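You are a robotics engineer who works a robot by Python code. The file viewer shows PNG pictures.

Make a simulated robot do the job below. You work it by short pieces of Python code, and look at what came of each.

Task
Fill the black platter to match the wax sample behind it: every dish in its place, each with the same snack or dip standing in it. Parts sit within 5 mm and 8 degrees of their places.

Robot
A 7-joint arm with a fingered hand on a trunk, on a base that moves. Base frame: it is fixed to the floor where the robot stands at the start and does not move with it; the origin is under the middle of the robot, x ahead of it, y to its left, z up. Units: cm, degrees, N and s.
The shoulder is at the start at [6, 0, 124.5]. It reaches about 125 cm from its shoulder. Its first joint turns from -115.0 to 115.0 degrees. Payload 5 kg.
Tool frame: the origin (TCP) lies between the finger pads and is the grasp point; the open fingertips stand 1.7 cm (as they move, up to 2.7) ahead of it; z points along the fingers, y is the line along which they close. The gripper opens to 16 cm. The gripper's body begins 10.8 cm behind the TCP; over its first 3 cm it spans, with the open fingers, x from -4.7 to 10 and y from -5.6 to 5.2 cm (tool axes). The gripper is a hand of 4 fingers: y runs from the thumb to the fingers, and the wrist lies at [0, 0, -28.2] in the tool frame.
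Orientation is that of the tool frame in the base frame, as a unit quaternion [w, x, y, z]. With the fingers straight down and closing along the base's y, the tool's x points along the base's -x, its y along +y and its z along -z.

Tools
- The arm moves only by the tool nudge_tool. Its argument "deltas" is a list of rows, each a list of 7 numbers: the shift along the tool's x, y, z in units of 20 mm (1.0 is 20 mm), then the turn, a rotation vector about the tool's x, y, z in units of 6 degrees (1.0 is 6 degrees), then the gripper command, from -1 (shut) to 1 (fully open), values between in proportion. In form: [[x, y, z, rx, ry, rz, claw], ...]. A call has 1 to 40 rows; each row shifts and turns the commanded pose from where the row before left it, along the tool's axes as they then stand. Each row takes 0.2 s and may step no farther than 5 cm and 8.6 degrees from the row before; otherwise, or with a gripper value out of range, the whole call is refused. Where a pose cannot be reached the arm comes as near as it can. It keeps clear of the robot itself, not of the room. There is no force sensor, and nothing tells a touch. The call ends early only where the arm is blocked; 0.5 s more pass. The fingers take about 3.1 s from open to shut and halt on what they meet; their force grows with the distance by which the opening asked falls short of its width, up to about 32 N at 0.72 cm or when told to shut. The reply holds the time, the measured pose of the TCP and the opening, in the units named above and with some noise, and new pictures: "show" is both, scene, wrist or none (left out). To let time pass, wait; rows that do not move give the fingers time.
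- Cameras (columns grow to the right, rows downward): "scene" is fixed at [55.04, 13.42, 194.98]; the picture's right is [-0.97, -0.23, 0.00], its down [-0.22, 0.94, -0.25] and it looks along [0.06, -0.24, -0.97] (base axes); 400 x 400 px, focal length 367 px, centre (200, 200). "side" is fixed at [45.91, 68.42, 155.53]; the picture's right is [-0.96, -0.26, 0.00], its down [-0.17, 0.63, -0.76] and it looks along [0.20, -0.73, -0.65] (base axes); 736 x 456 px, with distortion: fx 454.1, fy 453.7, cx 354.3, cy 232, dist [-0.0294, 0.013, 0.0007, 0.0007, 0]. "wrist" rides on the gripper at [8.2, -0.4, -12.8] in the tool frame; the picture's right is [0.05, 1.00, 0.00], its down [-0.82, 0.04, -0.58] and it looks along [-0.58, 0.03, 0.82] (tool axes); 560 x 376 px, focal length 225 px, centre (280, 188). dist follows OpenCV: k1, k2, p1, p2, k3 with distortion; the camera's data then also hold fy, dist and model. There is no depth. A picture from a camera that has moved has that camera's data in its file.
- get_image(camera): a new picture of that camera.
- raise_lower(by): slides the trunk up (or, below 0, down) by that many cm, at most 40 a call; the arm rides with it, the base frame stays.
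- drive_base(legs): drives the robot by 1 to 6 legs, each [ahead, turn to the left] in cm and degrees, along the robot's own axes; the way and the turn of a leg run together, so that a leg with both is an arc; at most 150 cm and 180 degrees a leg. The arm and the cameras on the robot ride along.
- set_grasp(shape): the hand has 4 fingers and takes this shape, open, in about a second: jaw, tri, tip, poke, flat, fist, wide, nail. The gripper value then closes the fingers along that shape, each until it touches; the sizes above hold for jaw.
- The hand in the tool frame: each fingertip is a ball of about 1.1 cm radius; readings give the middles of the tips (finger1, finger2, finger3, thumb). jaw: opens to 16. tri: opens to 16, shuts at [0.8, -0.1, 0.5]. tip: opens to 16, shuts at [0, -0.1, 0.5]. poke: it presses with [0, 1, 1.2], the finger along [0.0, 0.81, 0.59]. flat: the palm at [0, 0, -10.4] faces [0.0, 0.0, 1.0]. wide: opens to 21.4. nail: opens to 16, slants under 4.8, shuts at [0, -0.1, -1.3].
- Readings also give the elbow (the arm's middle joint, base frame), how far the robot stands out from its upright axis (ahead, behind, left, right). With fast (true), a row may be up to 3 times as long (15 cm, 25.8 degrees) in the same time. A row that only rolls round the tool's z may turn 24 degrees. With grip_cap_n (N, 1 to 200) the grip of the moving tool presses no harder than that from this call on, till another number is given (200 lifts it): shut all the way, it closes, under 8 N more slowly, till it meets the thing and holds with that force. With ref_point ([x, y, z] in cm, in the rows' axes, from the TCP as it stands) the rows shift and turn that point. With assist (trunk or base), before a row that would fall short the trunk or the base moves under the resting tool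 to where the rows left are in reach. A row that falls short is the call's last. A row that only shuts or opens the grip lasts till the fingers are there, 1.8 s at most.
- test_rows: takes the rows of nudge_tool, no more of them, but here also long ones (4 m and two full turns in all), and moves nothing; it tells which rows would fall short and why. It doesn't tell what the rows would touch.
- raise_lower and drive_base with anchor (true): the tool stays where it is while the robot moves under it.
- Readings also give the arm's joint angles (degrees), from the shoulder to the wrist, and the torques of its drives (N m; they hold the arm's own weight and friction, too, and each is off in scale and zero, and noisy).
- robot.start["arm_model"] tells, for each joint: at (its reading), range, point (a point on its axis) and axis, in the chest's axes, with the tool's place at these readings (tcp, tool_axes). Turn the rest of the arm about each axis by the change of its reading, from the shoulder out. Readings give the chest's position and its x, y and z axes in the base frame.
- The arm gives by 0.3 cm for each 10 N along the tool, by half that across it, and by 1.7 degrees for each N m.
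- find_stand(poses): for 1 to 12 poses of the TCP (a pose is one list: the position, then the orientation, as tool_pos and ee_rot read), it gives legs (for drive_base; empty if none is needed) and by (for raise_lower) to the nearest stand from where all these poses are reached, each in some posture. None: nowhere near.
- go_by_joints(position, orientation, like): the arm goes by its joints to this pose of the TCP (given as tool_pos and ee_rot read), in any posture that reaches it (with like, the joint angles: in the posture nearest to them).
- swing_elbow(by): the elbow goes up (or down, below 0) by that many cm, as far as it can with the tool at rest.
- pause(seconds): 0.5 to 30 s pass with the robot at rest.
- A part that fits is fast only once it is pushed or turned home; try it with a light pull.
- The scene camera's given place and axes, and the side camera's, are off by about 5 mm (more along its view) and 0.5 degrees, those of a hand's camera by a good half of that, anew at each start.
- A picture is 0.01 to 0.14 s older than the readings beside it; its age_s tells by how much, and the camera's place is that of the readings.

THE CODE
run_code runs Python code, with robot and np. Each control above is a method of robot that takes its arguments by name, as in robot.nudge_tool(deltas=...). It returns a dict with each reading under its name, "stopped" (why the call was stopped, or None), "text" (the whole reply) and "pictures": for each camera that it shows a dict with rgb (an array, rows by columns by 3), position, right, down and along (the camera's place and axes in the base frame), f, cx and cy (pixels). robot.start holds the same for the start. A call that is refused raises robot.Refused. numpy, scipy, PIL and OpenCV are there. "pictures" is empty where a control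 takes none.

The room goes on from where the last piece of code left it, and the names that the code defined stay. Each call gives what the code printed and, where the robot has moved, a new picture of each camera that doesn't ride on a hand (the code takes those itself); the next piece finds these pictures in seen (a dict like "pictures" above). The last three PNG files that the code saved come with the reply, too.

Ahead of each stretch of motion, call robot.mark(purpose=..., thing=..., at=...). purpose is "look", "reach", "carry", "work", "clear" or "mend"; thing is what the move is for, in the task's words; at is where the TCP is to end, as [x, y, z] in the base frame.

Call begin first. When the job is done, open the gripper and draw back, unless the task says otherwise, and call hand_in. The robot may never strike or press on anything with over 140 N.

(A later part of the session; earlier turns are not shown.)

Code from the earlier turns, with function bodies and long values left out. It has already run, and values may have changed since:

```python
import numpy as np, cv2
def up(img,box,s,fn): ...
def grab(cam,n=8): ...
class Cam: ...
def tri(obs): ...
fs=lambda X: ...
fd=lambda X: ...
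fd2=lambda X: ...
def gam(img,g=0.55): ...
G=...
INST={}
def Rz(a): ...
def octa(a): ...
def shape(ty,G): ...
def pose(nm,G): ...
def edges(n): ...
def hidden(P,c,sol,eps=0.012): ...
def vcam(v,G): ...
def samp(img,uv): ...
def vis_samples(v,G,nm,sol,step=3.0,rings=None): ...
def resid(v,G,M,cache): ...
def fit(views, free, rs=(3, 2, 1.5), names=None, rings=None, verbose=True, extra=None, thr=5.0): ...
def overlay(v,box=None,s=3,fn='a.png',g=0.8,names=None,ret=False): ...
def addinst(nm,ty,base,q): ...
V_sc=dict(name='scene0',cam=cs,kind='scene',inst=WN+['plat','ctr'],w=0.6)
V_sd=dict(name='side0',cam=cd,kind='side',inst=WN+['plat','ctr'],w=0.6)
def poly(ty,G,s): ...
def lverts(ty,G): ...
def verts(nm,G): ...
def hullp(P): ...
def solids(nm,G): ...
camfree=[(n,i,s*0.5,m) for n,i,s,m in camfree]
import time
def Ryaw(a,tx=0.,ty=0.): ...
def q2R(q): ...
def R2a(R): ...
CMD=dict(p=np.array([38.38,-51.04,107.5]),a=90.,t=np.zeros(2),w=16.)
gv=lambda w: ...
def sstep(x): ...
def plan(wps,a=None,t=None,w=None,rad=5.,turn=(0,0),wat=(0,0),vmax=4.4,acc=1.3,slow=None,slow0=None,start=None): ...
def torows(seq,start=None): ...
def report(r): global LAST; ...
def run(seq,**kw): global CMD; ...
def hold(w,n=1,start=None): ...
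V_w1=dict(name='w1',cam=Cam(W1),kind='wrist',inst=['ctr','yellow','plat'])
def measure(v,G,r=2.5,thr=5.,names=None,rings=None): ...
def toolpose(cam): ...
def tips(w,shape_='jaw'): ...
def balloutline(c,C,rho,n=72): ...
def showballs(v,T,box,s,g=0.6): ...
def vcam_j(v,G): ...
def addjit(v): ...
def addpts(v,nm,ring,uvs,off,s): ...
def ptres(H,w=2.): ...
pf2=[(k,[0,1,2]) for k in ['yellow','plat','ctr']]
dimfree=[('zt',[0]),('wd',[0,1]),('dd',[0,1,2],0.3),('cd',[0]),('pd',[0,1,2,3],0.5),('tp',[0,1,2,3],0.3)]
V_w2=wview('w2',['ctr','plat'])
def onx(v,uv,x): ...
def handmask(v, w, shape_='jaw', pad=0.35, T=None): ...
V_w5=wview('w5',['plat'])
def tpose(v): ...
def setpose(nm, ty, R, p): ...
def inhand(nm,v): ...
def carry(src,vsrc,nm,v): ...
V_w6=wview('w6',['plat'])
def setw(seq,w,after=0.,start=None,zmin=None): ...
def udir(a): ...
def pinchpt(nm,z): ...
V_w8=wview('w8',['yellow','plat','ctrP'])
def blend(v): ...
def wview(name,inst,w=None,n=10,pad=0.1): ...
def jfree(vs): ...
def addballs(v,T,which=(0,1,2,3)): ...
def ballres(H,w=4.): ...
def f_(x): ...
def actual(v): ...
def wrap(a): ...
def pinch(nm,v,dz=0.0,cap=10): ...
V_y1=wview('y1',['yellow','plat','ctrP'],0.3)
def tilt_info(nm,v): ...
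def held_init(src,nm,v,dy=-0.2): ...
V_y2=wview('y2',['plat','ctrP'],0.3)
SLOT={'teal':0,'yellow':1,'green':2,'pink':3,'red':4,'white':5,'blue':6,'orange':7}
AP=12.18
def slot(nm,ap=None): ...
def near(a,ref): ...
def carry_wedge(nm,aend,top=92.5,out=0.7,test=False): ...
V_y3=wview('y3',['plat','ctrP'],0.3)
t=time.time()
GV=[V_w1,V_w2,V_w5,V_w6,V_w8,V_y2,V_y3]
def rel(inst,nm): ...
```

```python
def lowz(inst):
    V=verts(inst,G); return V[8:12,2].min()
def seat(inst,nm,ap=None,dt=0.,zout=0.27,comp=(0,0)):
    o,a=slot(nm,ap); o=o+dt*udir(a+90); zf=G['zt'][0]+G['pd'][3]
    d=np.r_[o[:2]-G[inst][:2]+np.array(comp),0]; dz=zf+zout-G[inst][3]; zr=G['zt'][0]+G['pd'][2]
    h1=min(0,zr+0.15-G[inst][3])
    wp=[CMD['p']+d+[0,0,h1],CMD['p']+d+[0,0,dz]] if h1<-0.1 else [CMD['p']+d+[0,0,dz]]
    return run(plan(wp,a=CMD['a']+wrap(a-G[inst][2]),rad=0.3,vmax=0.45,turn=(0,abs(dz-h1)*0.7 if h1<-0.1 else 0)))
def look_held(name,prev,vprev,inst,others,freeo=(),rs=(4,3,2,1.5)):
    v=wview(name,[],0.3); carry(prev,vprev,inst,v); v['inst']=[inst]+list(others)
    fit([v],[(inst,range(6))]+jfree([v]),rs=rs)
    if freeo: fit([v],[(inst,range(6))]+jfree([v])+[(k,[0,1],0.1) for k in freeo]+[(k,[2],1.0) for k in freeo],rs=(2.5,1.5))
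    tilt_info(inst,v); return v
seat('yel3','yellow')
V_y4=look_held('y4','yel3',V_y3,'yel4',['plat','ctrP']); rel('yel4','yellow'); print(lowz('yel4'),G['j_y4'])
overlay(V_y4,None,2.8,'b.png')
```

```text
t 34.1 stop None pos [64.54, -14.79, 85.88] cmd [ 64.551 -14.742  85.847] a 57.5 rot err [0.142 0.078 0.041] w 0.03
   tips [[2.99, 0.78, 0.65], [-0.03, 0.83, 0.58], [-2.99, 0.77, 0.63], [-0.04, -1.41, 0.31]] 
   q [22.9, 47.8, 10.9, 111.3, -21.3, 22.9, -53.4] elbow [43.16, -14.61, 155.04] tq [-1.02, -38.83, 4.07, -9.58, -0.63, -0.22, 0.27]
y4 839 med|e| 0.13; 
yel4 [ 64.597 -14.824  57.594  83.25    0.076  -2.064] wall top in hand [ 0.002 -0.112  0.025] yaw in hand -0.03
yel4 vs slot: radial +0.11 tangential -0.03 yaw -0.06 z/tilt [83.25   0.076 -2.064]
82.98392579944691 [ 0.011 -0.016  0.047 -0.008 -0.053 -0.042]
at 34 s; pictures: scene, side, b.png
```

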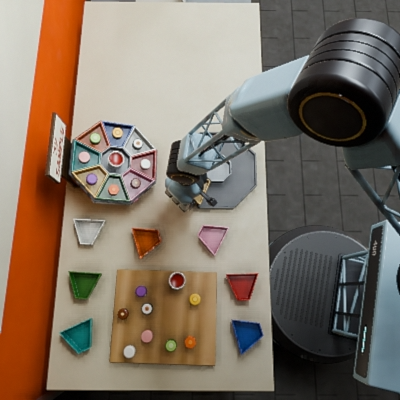

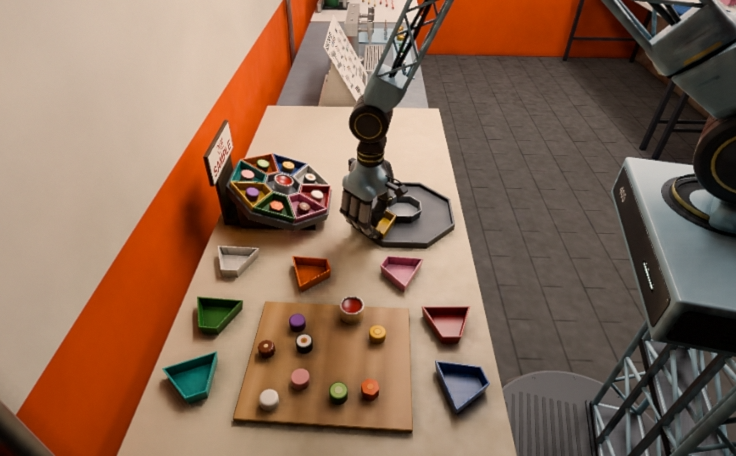

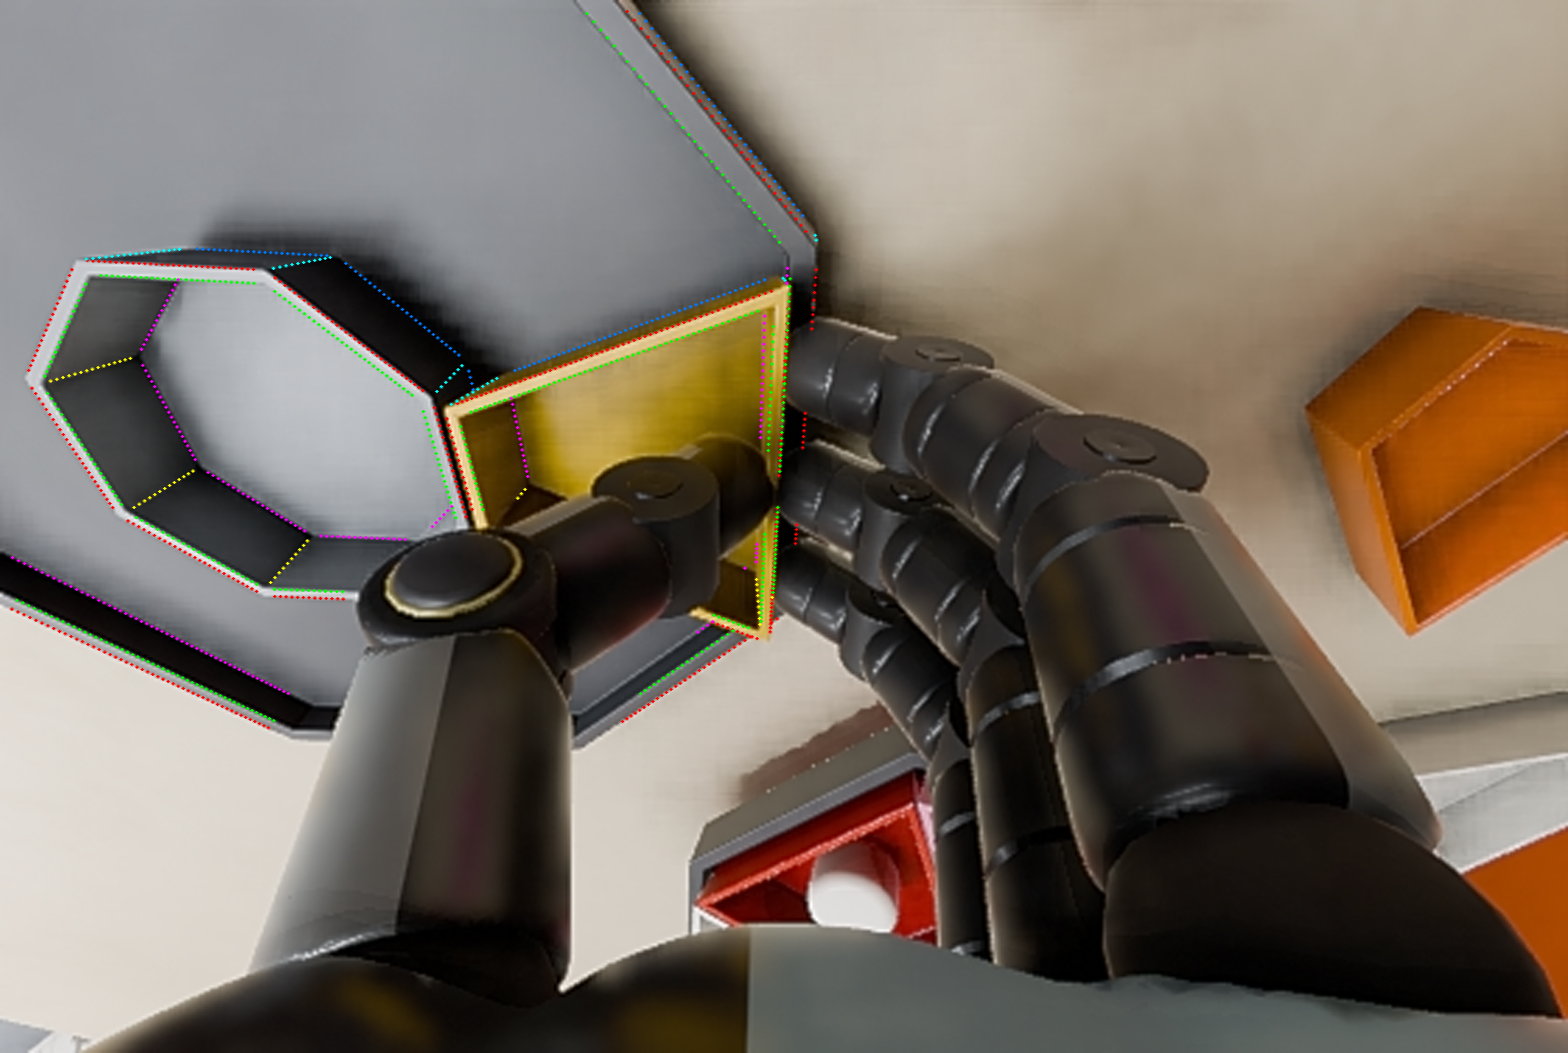

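```python
def release(inst,nm,name,others,dr=0.,dt=0.,dz=None,da=0.):
    o,a=slot(nm); zf=G['zt'][0]+G['pd'][3]
    if dz is None: dz=min(0,zf+0.24-G[inst][3])
    d=dr*udir(a)+dt*udir(a+90)+[0,0,dz]
    seq=plan([CMD['p']+d],a=CMD['a']+da,vmax=0.5) if np.linalg.norm(d)>0.04 else []
    if seq: run(seq)
    robot.mark(purpose='clear',thing=nm+' dish',at=list(CMD['p']+[0,0,4]))
    run(hold(2.6)); time.sleep(0.4)
    addinst(nm+'P','wedge','plat',[*G[inst][:3]])
    v=wview(name,[nm+'P']+list(others),2.6)
    fit([v],[(nm+'P',[0,1,2])]+jfree([v]),rs=(4,3,2,1.5)); rel(nm+'P',nm); print(G[v['jit']])
    return v
V_y5=release('yel4','yellow','y5',['plat','ctrP'],dr=-0.08)
overlay(V_y5,None,2.8,'b.png')
```

```text
t 34.8 stop None pos [64.66, -14.86, 85.73] cmd [ 64.508 -14.81   85.73 ] a 57.5 rot err [0.    0.    0.041] w 0.03
   tips [[2.99, 0.78, 0.65], [-0.03, 0.83, 0.58], [-2.99, 0.77, 0.63], [-0.04, -1.41, 0.31]] 
   q [23.1, 47.9, 11.0, 111.3, -21.3, 22.8, -53.5] elbow [42.96, -14.89, 154.8] tq [0.82, -37.33, 2.05, -8.78, -0.78, 0.22, 0.26]
t 36.3 stop None pos [64.52, -15.01, 85.71] cmd [ 64.508 -14.81   85.73 ] a 57.5 rot err [0.252 0.046 0.041] w 2.7
   tips [[2.94, 2.31, 0.68], [-0.03, 2.29, 0.72], [-2.91, 2.29, 0.66], [0.0, -2.71, 0.39]] 
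   q [23.0, 47.9, 10.8, 111.3, -21.3, 22.8, -53.4] elbow [43.05, -14.88, 154.86] tq [-1.01, -37.91, 4.95, -9.68, -0.61, -0.14, 0.35]
y5 855 med|e| 0.16; 
yellowP vs slot: radial +0.14 tangential +0.06 yaw -0.11 z/tilt [0. 0. 0.]
[ 0.013 -0.026  0.045  0.035 -0.029 -0.041]
at 36 s; pictures: scene, side, b.png
```

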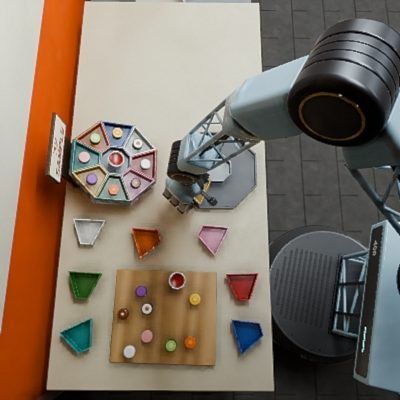

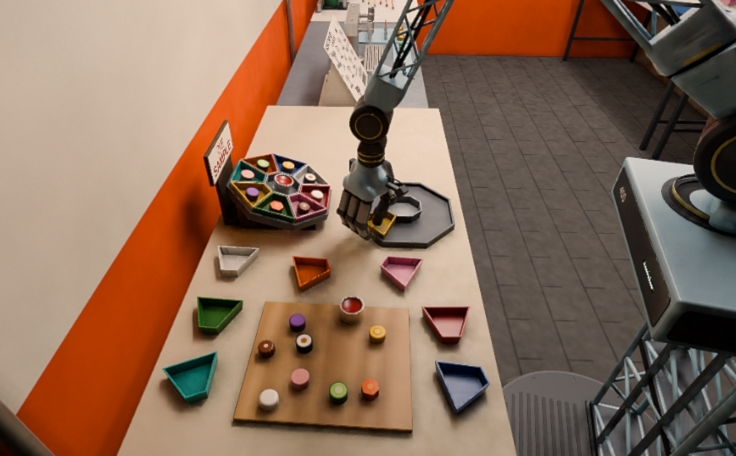

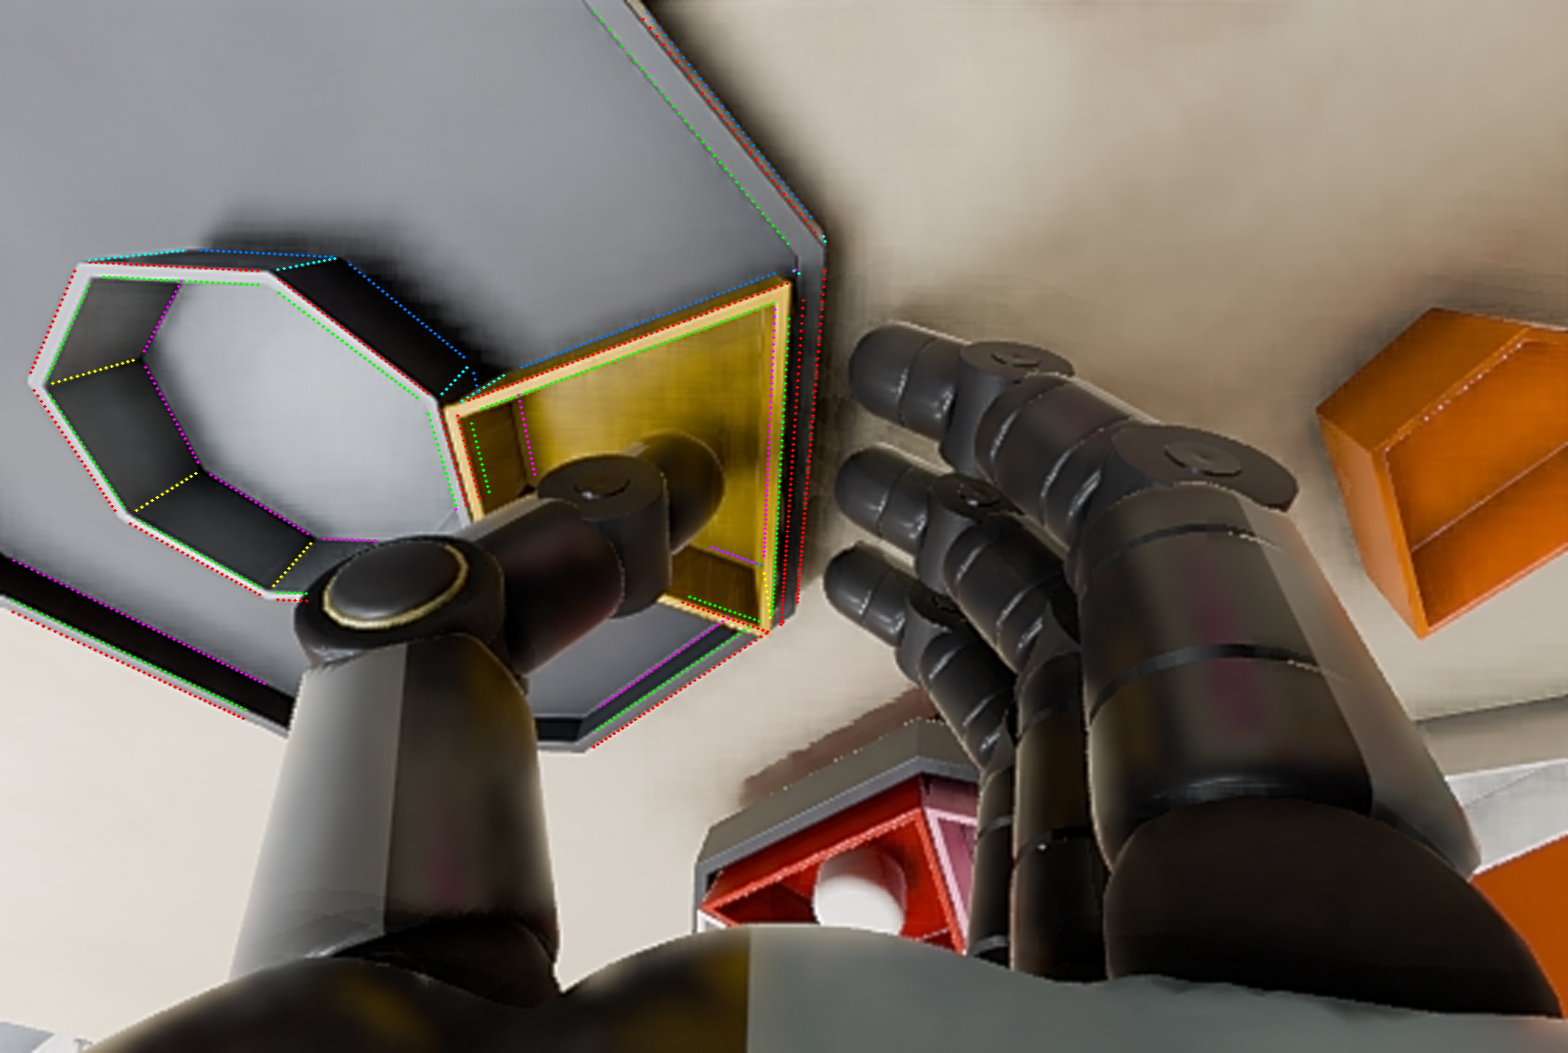

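```python
R_,p_=pose('yellowP',G); setpose('yel5','wedge',R_,p_-0.15*udir(57.6)); V_y5['inst'][0]='yel5'
fit([V_y5],[('yel5',range(6))]+jfree([V_y5]),rs=(4,3,2,1.5)); rel('yel5','yellow'); print(G['j_y5'],lowz('yel5'),G['zt']+G['pd'][3])
overlay(V_y5,(130,70,330,250),6,'a.png')
V2=wview('y5b',V_y5['inst'],2.6); up(gam(V2['cam'].img,0.6),(130,70,330,250),6,'b.png')
SD=grab('side',6); up(gam(SD['f32'],0.7),(330,170,460,260),9,'c.png')
```

```text
y5 818 med|e| 0.14; 
yel5 vs slot: radial -0.14 tangential -0.20 yaw -0.16 z/tilt [82.439 -0.47  -0.085]
[ 0.014 -0.025  0.045  0.035 -0.028 -0.042] 82.40131566804688 [82.893]
at 36 s; pictures: a.png, b.png, c.png
```

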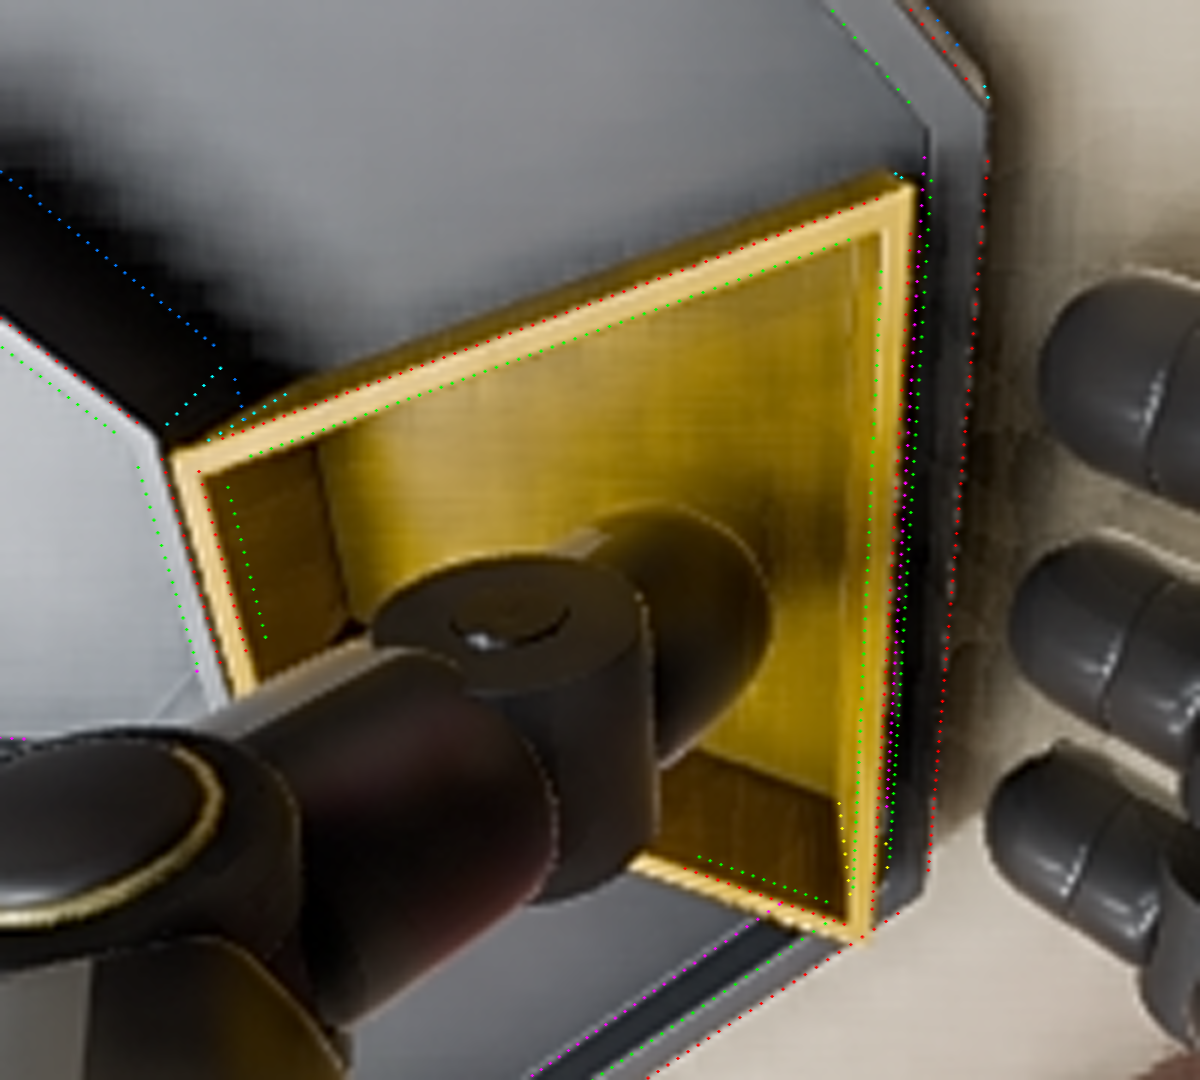

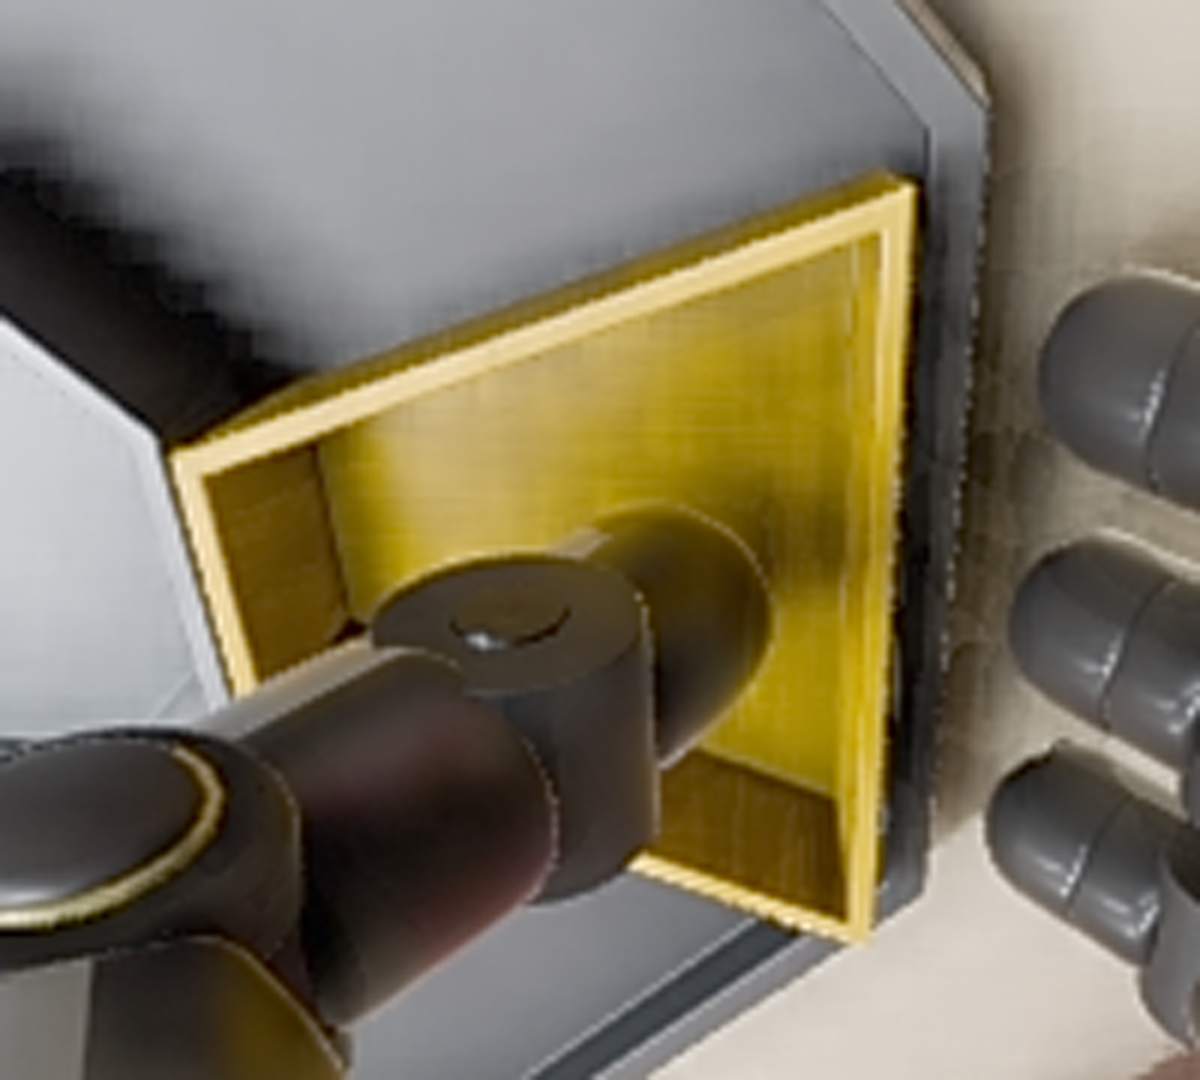

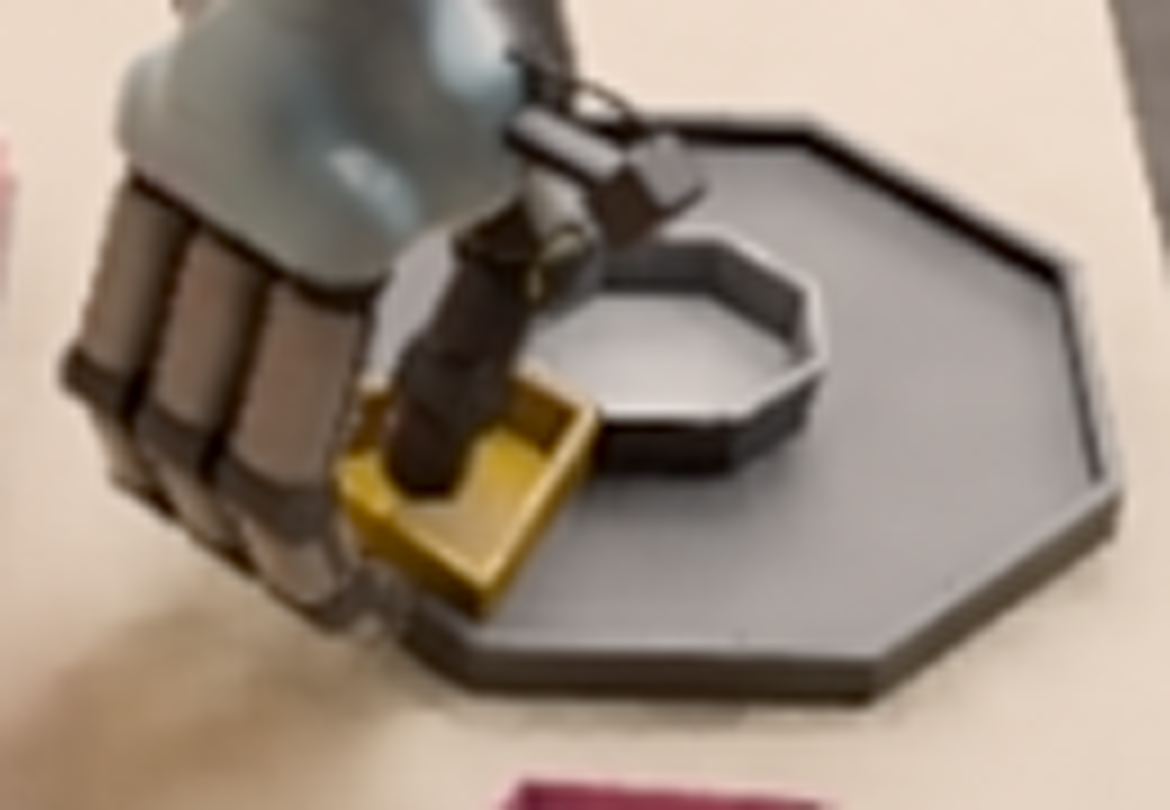

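```python
def coarse(v,nm,rng=0.5,st=0.06,yaws=(0,),tilts=(0,),dzs=(0,)):
    c=vcam(v,G); sol=sum([solids(n,G) for n in v['inst'] if n==nm or INST[n][1]=='free'],[])
    ia,ib,la,rg,uv,t=vis_samples(v,G,nm,sol); k=np.isin(rg,(0,1,3)); ia,ib,la,rg,t=ia[k],ib[k],la[k],rg[k],t[k]
    n=np.c_[-t[:,1],t[:,0]]; img=cv2.GaussianBlur(c.img,(0,0),0.6); o=np.arange(-rng,rng+1e-6,st); D=np.array([(x,y,0) for x in o for y in o]); best=(-1,)
    q0=G[nm].copy(); H=dict(G)
    for ya in yaws:
      for tl in tilts:
        for dz in dzs:
            H[nm]=q0+[0,0,ya,dz,0,tl]; V=verts(nm,H); P=V[ia]+(V[ib]-V[ia])*la[:,None]
            U=c.proj(P[None]+D[:,None]); g=np.linalg.norm(samp(img,U+0.6*n)-samp(img,U-0.6*n),axis=2)
            s=(np.sqrt(g)*np.where(rg==3,0.5,1)).mean(1); j=s.argmax()
            if s[j]>best[0]: best=(s[j],H[nm]+[D[j,0],D[j,1],0,0,0,0])
    G[nm]=best[1]; return best[0]
V_y5['inst'][0]='yellowP'
print(coarse(V_y5,'yellowP',yaws=(-1,0,1)))
fit([V_y5],[('yellowP',[0,1,2])]+jfree([V_y5]),rs=(1.5,1.2)); rel('yellowP','yellow')
R_,p_=pose('yellowP',G); setpose('yel5','wedge',R_,p_); V_y5['inst'][0]='yel5'
fit([V_y5],[('yel5',range(6))]+jfree([V_y5]),rs=(1.5,1.2)); rel('yel5','yellow'); V_y5['inst'][0]='yellowP'
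print(G['ctrP'][:3]-G['plat'][:3])
overlay(V_y5,(130,70,330,250),6,'a.png')
```

```text
8.096368986492356
y5 910 med|e| 0.13; 
yellowP vs slot: radial -0.15 tangential -0.06 yaw -0.11 z/tilt [0. 0. 0.]
y5 908 med|e| 0.13; 
yel5 vs slot: radial -0.13 tangential -0.05 yaw -0.06 z/tilt [82.941 -0.001 -0.433]
[-0.182  0.021 90.063]
at 36 s; pictures: a.png
```

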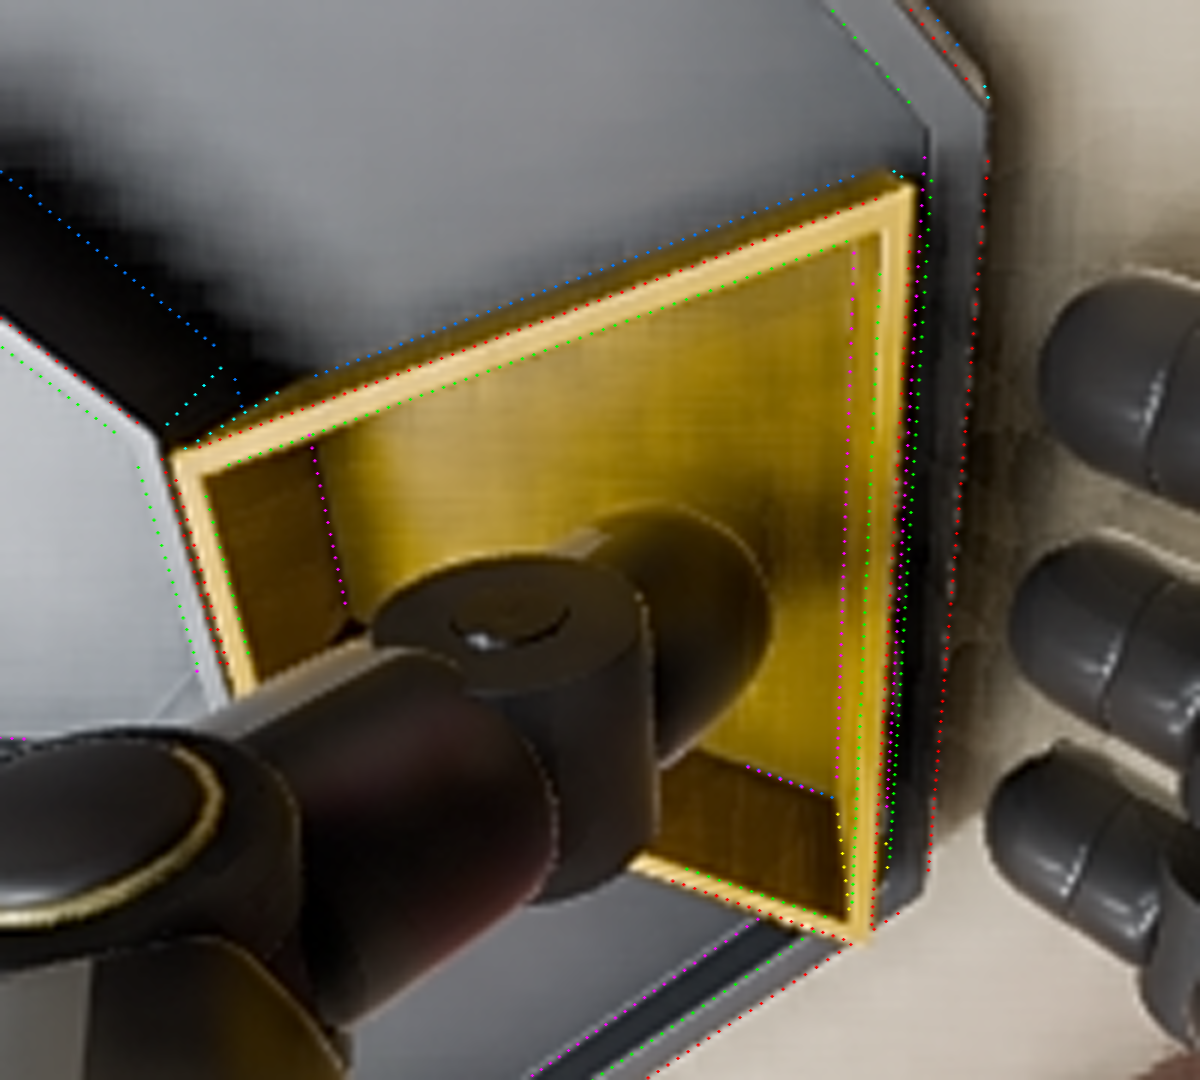

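```python
def reach_wedge(nm,aend,top=92.,via=None,test=False):
    p=pinchpt(nm,87.6); a=near(G[nm][2],aend); c=CMD['p']
    mid=[] if via is None else [list(via)]
    seq=plan([[c[0],c[1],top]]+mid+[[p[0],p[1],top],p],a=a,rad=[(max(top-c[2]-2.2,2),8)]+[10]*len(mid)+[(8,3.5)],turn=(2.5,2.0),vmax=4.6,acc=1.2,slow=(1.5,1.5))
    tr=robot.test_rows(deltas=torows(seq)[:40])['text']; print(len(seq),tr.split('\n')[0])
    if test or not tr.startswith('every'): print(tr); return None
    robot.mark(purpose='reach',thing=nm+' dish',at=list(pinchpt(nm,84.56)))
    run(seq)
    v=wview(nm+'_h',[nm],CMD['w']); q0=G[nm].copy()
    coarse(v,nm,rng=0.6,yaws=(-1.5,0,1.5)); fit([v],[(nm,[0,1,2])],rs=(2,1.5,1.2)); print(nm,G[nm][:3],'moved by',(G[nm]-q0)[:3])
    return v
V_t0=reach_wedge('teal',-52)
overlay(V_t0,None,2.5,'a.png')
```

```text
20 every row is in reach
t 40.7 stop None pos [87.01, 30.1, 87.43] cmd [87.08  30.086 87.6  ] a -52.5 rot err [-0.108 -0.037  0.267] w 2.62
   tips [[3.0, 2.44, 0.73], [0.07, 2.37, 0.69], [-2.91, 2.29, 0.66], [-0.04, -2.68, 0.43]] 
   q [-26.9, 67.0, -13.2, 61.6, 15.1, 52.9, 65.1] elbow [48.73, 20.65, 140.25] tq [-1.81, -51.16, -1.95, -14.37, -0.61, -0.31, 0.11]
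teal_h 253 med|e| 0.24; 
teal [ 87.116  29.944 -52.823] moved by [-0.055 -0.023 -0.287]
at 41 s; pictures: scene, side, a.png
```

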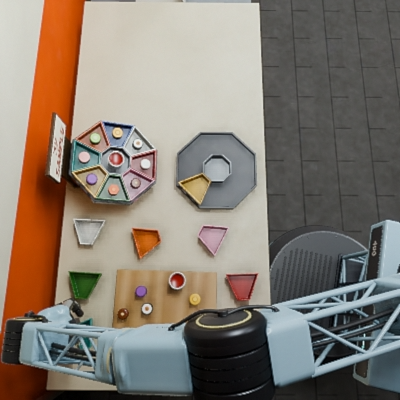

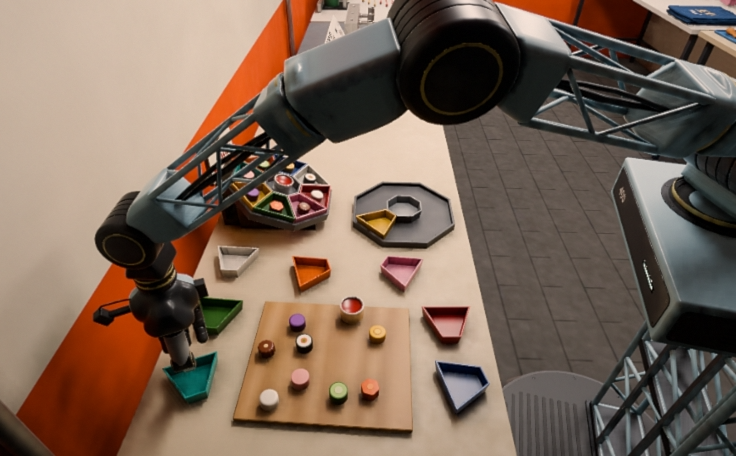

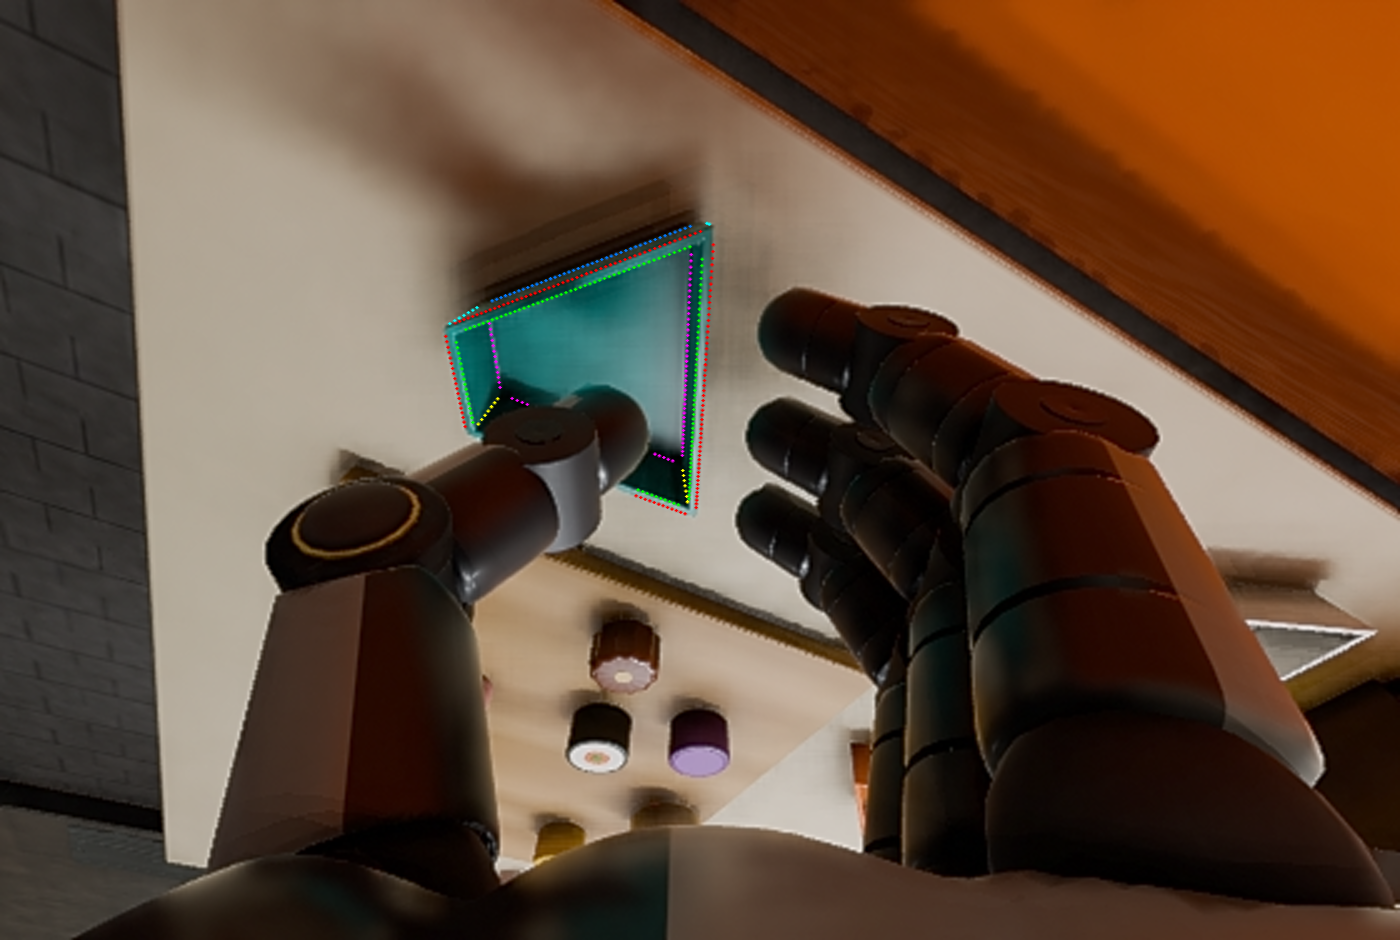

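```python
cS,cD=vcam(V_sc,G),vcam(V_sd,G)
def edgepts(img,p0,p1,n=25,r=8):
    p0,p1=np.array(p0,float),np.array(p1,float); t=(p1-p0)/np.linalg.norm(p1-p0); nn=np.array([-t[1],t[0]]); o=np.arange(-r,r,0.25)
    U=p0+(p1-p0)*np.linspace(0,1,n)[:,None]; pr=samp(img,U[:,None]+nn*o[None,:,None]); g=np.linalg.norm(pr[:,4:]-pr[:,:-4],axis=2)
    return U+nn*o[2:-2][g.argmax(1)][:,None]
def plane(c,U):
    d=c.ray(U); n=np.linalg.svd(d)[2][-1]; return n,n@c.p,np.abs(d@n).max()
n1,d1,e1=plane(cS,edgepts(cS.img,(47,10),(6,290))); n2,d2,e2=plane(cD,edgepts(cD.img,(8,292),(275,10)))
print(e1,e2)
uT=udir(G['plat'][2]); vT=udir(G['plat'][2]+90)
for vv in(-40,0,30):
    P=np.linalg.solve(np.array([n1,n2,vT]),[d1,d2,vv]); print('wall stripe',P,'u',P@uT)
E=cS.atz(edgepts(cS.img,(84,10),(74,100),5,5),82.06); print('table far edge u',E@uT)
E=cS.atz(edgepts(cS.img,(62,240),(48,380),5,5),82.06); print('table far edge u',E@uT)
for k in('white','green','teal'): print(k,pinchpt(k,0)@uT,pinchpt(k,0)@vT)
# sample corners (outer, top of dishes), scene pic x10 from (60,110), side pic x10 from (215,140)
a=[(415,102),(748,150),(968,393),(957,700),(700,918),(350,890),(113,622),(143,300)]
b=[(578,132),(925,236),(1157,450),(1124,682),(810,790),(382,675),(152,415),(262,195)]
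SP=[]
for x,y in zip(a,b):
    P,e=tri([(cS,np.array([60,110])+np.array(x)/10),(cD,np.array([215,140])+np.array(y)/10)]); SP.append(P); print(P,'u,v',P@uT,P@vT,e)
SP=np.array(SP); print(SP.mean(0),np.linalg.norm(SP-SP.mean(0),axis=1))
for x,y in [((57,170),(183,48)),((26,422),(70,236)),((82,452),(110,378)),((105,228),(214,185))]:
    P,e=tri([(cS,fs(x)),(cD,fd2(y))]); print('sign',P,P@uT,P@vT,e)
```

```text
0.0005629551704355257 0.013793802914650582
wall stripe [103.032 -17.859 115.896] u 96.6156353805532
wall stripe [ 91.455  20.537 121.545] u 93.73282578336524
wall stripe [ 82.773  49.334 125.782] u 91.57071858547428
table far edge u [98.988 98.988 99.077 99.075 99.074]
table far edge u [98.995 98.921 98.997 98.925 98.927]
white 90.07027306745341 -20.32087090814286
green 90.1745473919144 -4.515047601086047
teal 91.49806161393785 10.265672745812187
[ 95.087 -29.524  92.637] u,v 86.30783047028667 -49.64036332659255 [array([0.2, 0. ]), array([-0.2, -0. ])]
[ 85.896 -31.558  89.585] u,v 76.89423033017762 -49.61103554093816 [array([-0.4, -0. ]), array([0.4, 0.1])]
[ 77.566 -25.985  87.68 ] u,v 69.98811140056702 -42.34841941118373 [array([-0.4, -0. ]), array([0.4, 0. ])]
[ 75.371 -16.244  87.592] u,v 69.98096499575891 -32.36301635707978 [array([-0.4, -0. ]), array([0.5, 0. ])]
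[80.341 -7.441 89.97 ] u,v 76.7589335880454 -24.862710323059698 [array([ 0.4, -0. ]), array([-0.5, -0.1])]
[89.631 -5.358 92.997] u,v 86.27963770226158 -24.8659254150477 [array([ 0.2, -0. ]), array([-0.2, -0. ])]
[ 97.886 -11.024  94.991] u,v 93.09166661698647 -32.203287851994055 [array([ 0.1, -0. ]), array([-0.1, -0. ])]
[ 99.853 -20.656  95.148] u,v 92.90052477424162 -42.03215991489984 [array([ 0.7, -0. ]), array([-0.8, -0.1])]
[ 87.704 -18.474  91.325] [13.354 13.323 13.133 13.077 13.333 13.362 13.138 12.922]
sign [103.742 -24.002 104.074] 95.96225706158559 -46.14875559019091 [array([0.1, 0. ]), array([-0.1, -0. ])]
sign [100.115  -6.503 103.929] 96.25725136274922 -28.280587946045078 [array([-0.3,  0. ]), array([0.3, 0.1])]
sign [99.756 -6.898 96.13 ] 95.82045693830206 -28.587145129049475 [array([-1.4,  0.1]), array([1.7, 0.3])]
sign [102.952 -23.382  96.741] 95.32758834194989 -45.37099138730846 [array([-0.4,  0. ]), array([0.4, 0.1])]
at 41 s; pictures: none, as the robot has not moved
```

```python
def stripe(img,rows):
    out=[]
    for y in rows:
        b=img[y,:,2]; r=img[y,:,0]; k=np.where((r-b)>90)[0][0]
        g=-(b[k-3:k+4]-b[k-4:k+3]); g=np.clip(g,0,None); out.append(((np.arange(k-3,k+4)*g).sum()/g.sum(),y+0.5))
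    return np.array(out)
U1=stripe(cS.img,list(range(5,100,8))+list(range(200,280,8))); U2=stripe(cD.img,range(15,270,12)); print(U2[[0,-1]])
n1,d1,e1=plane(cS,U1); n2,d2,e2=plane(cD,U2); print(e1,e2)
for vv in(-40,0,30):
    P=np.linalg.solve(np.array([n1,n2,vT]),[d1,d2,vv]); print('wall stripe',P,'u',P@uT)
print(n1,n2)
up(gam(V_t0['cam'].img,0.6),(200,0,560,230),4,'a.png')
up(gam(cD.img,0.6),(0,0,400,456),2.5,'b.png')
```

```text
[[272.833  15.5  ]
 [109.856 267.5  ]]
0.00023387011711234994 0.0002540663018013654
wall stripe [110.691 -16.139 100.287] u 104.46554606451879
wall stripe [101.812  22.863 100.453] u 104.34786301869293
wall stripe [ 95.153  52.115 100.578] u 104.25960073432356
[0.87  0.196 0.452] [-0.759 -0.17  -0.629]
at 41 s; pictures: a.png, b.png
```

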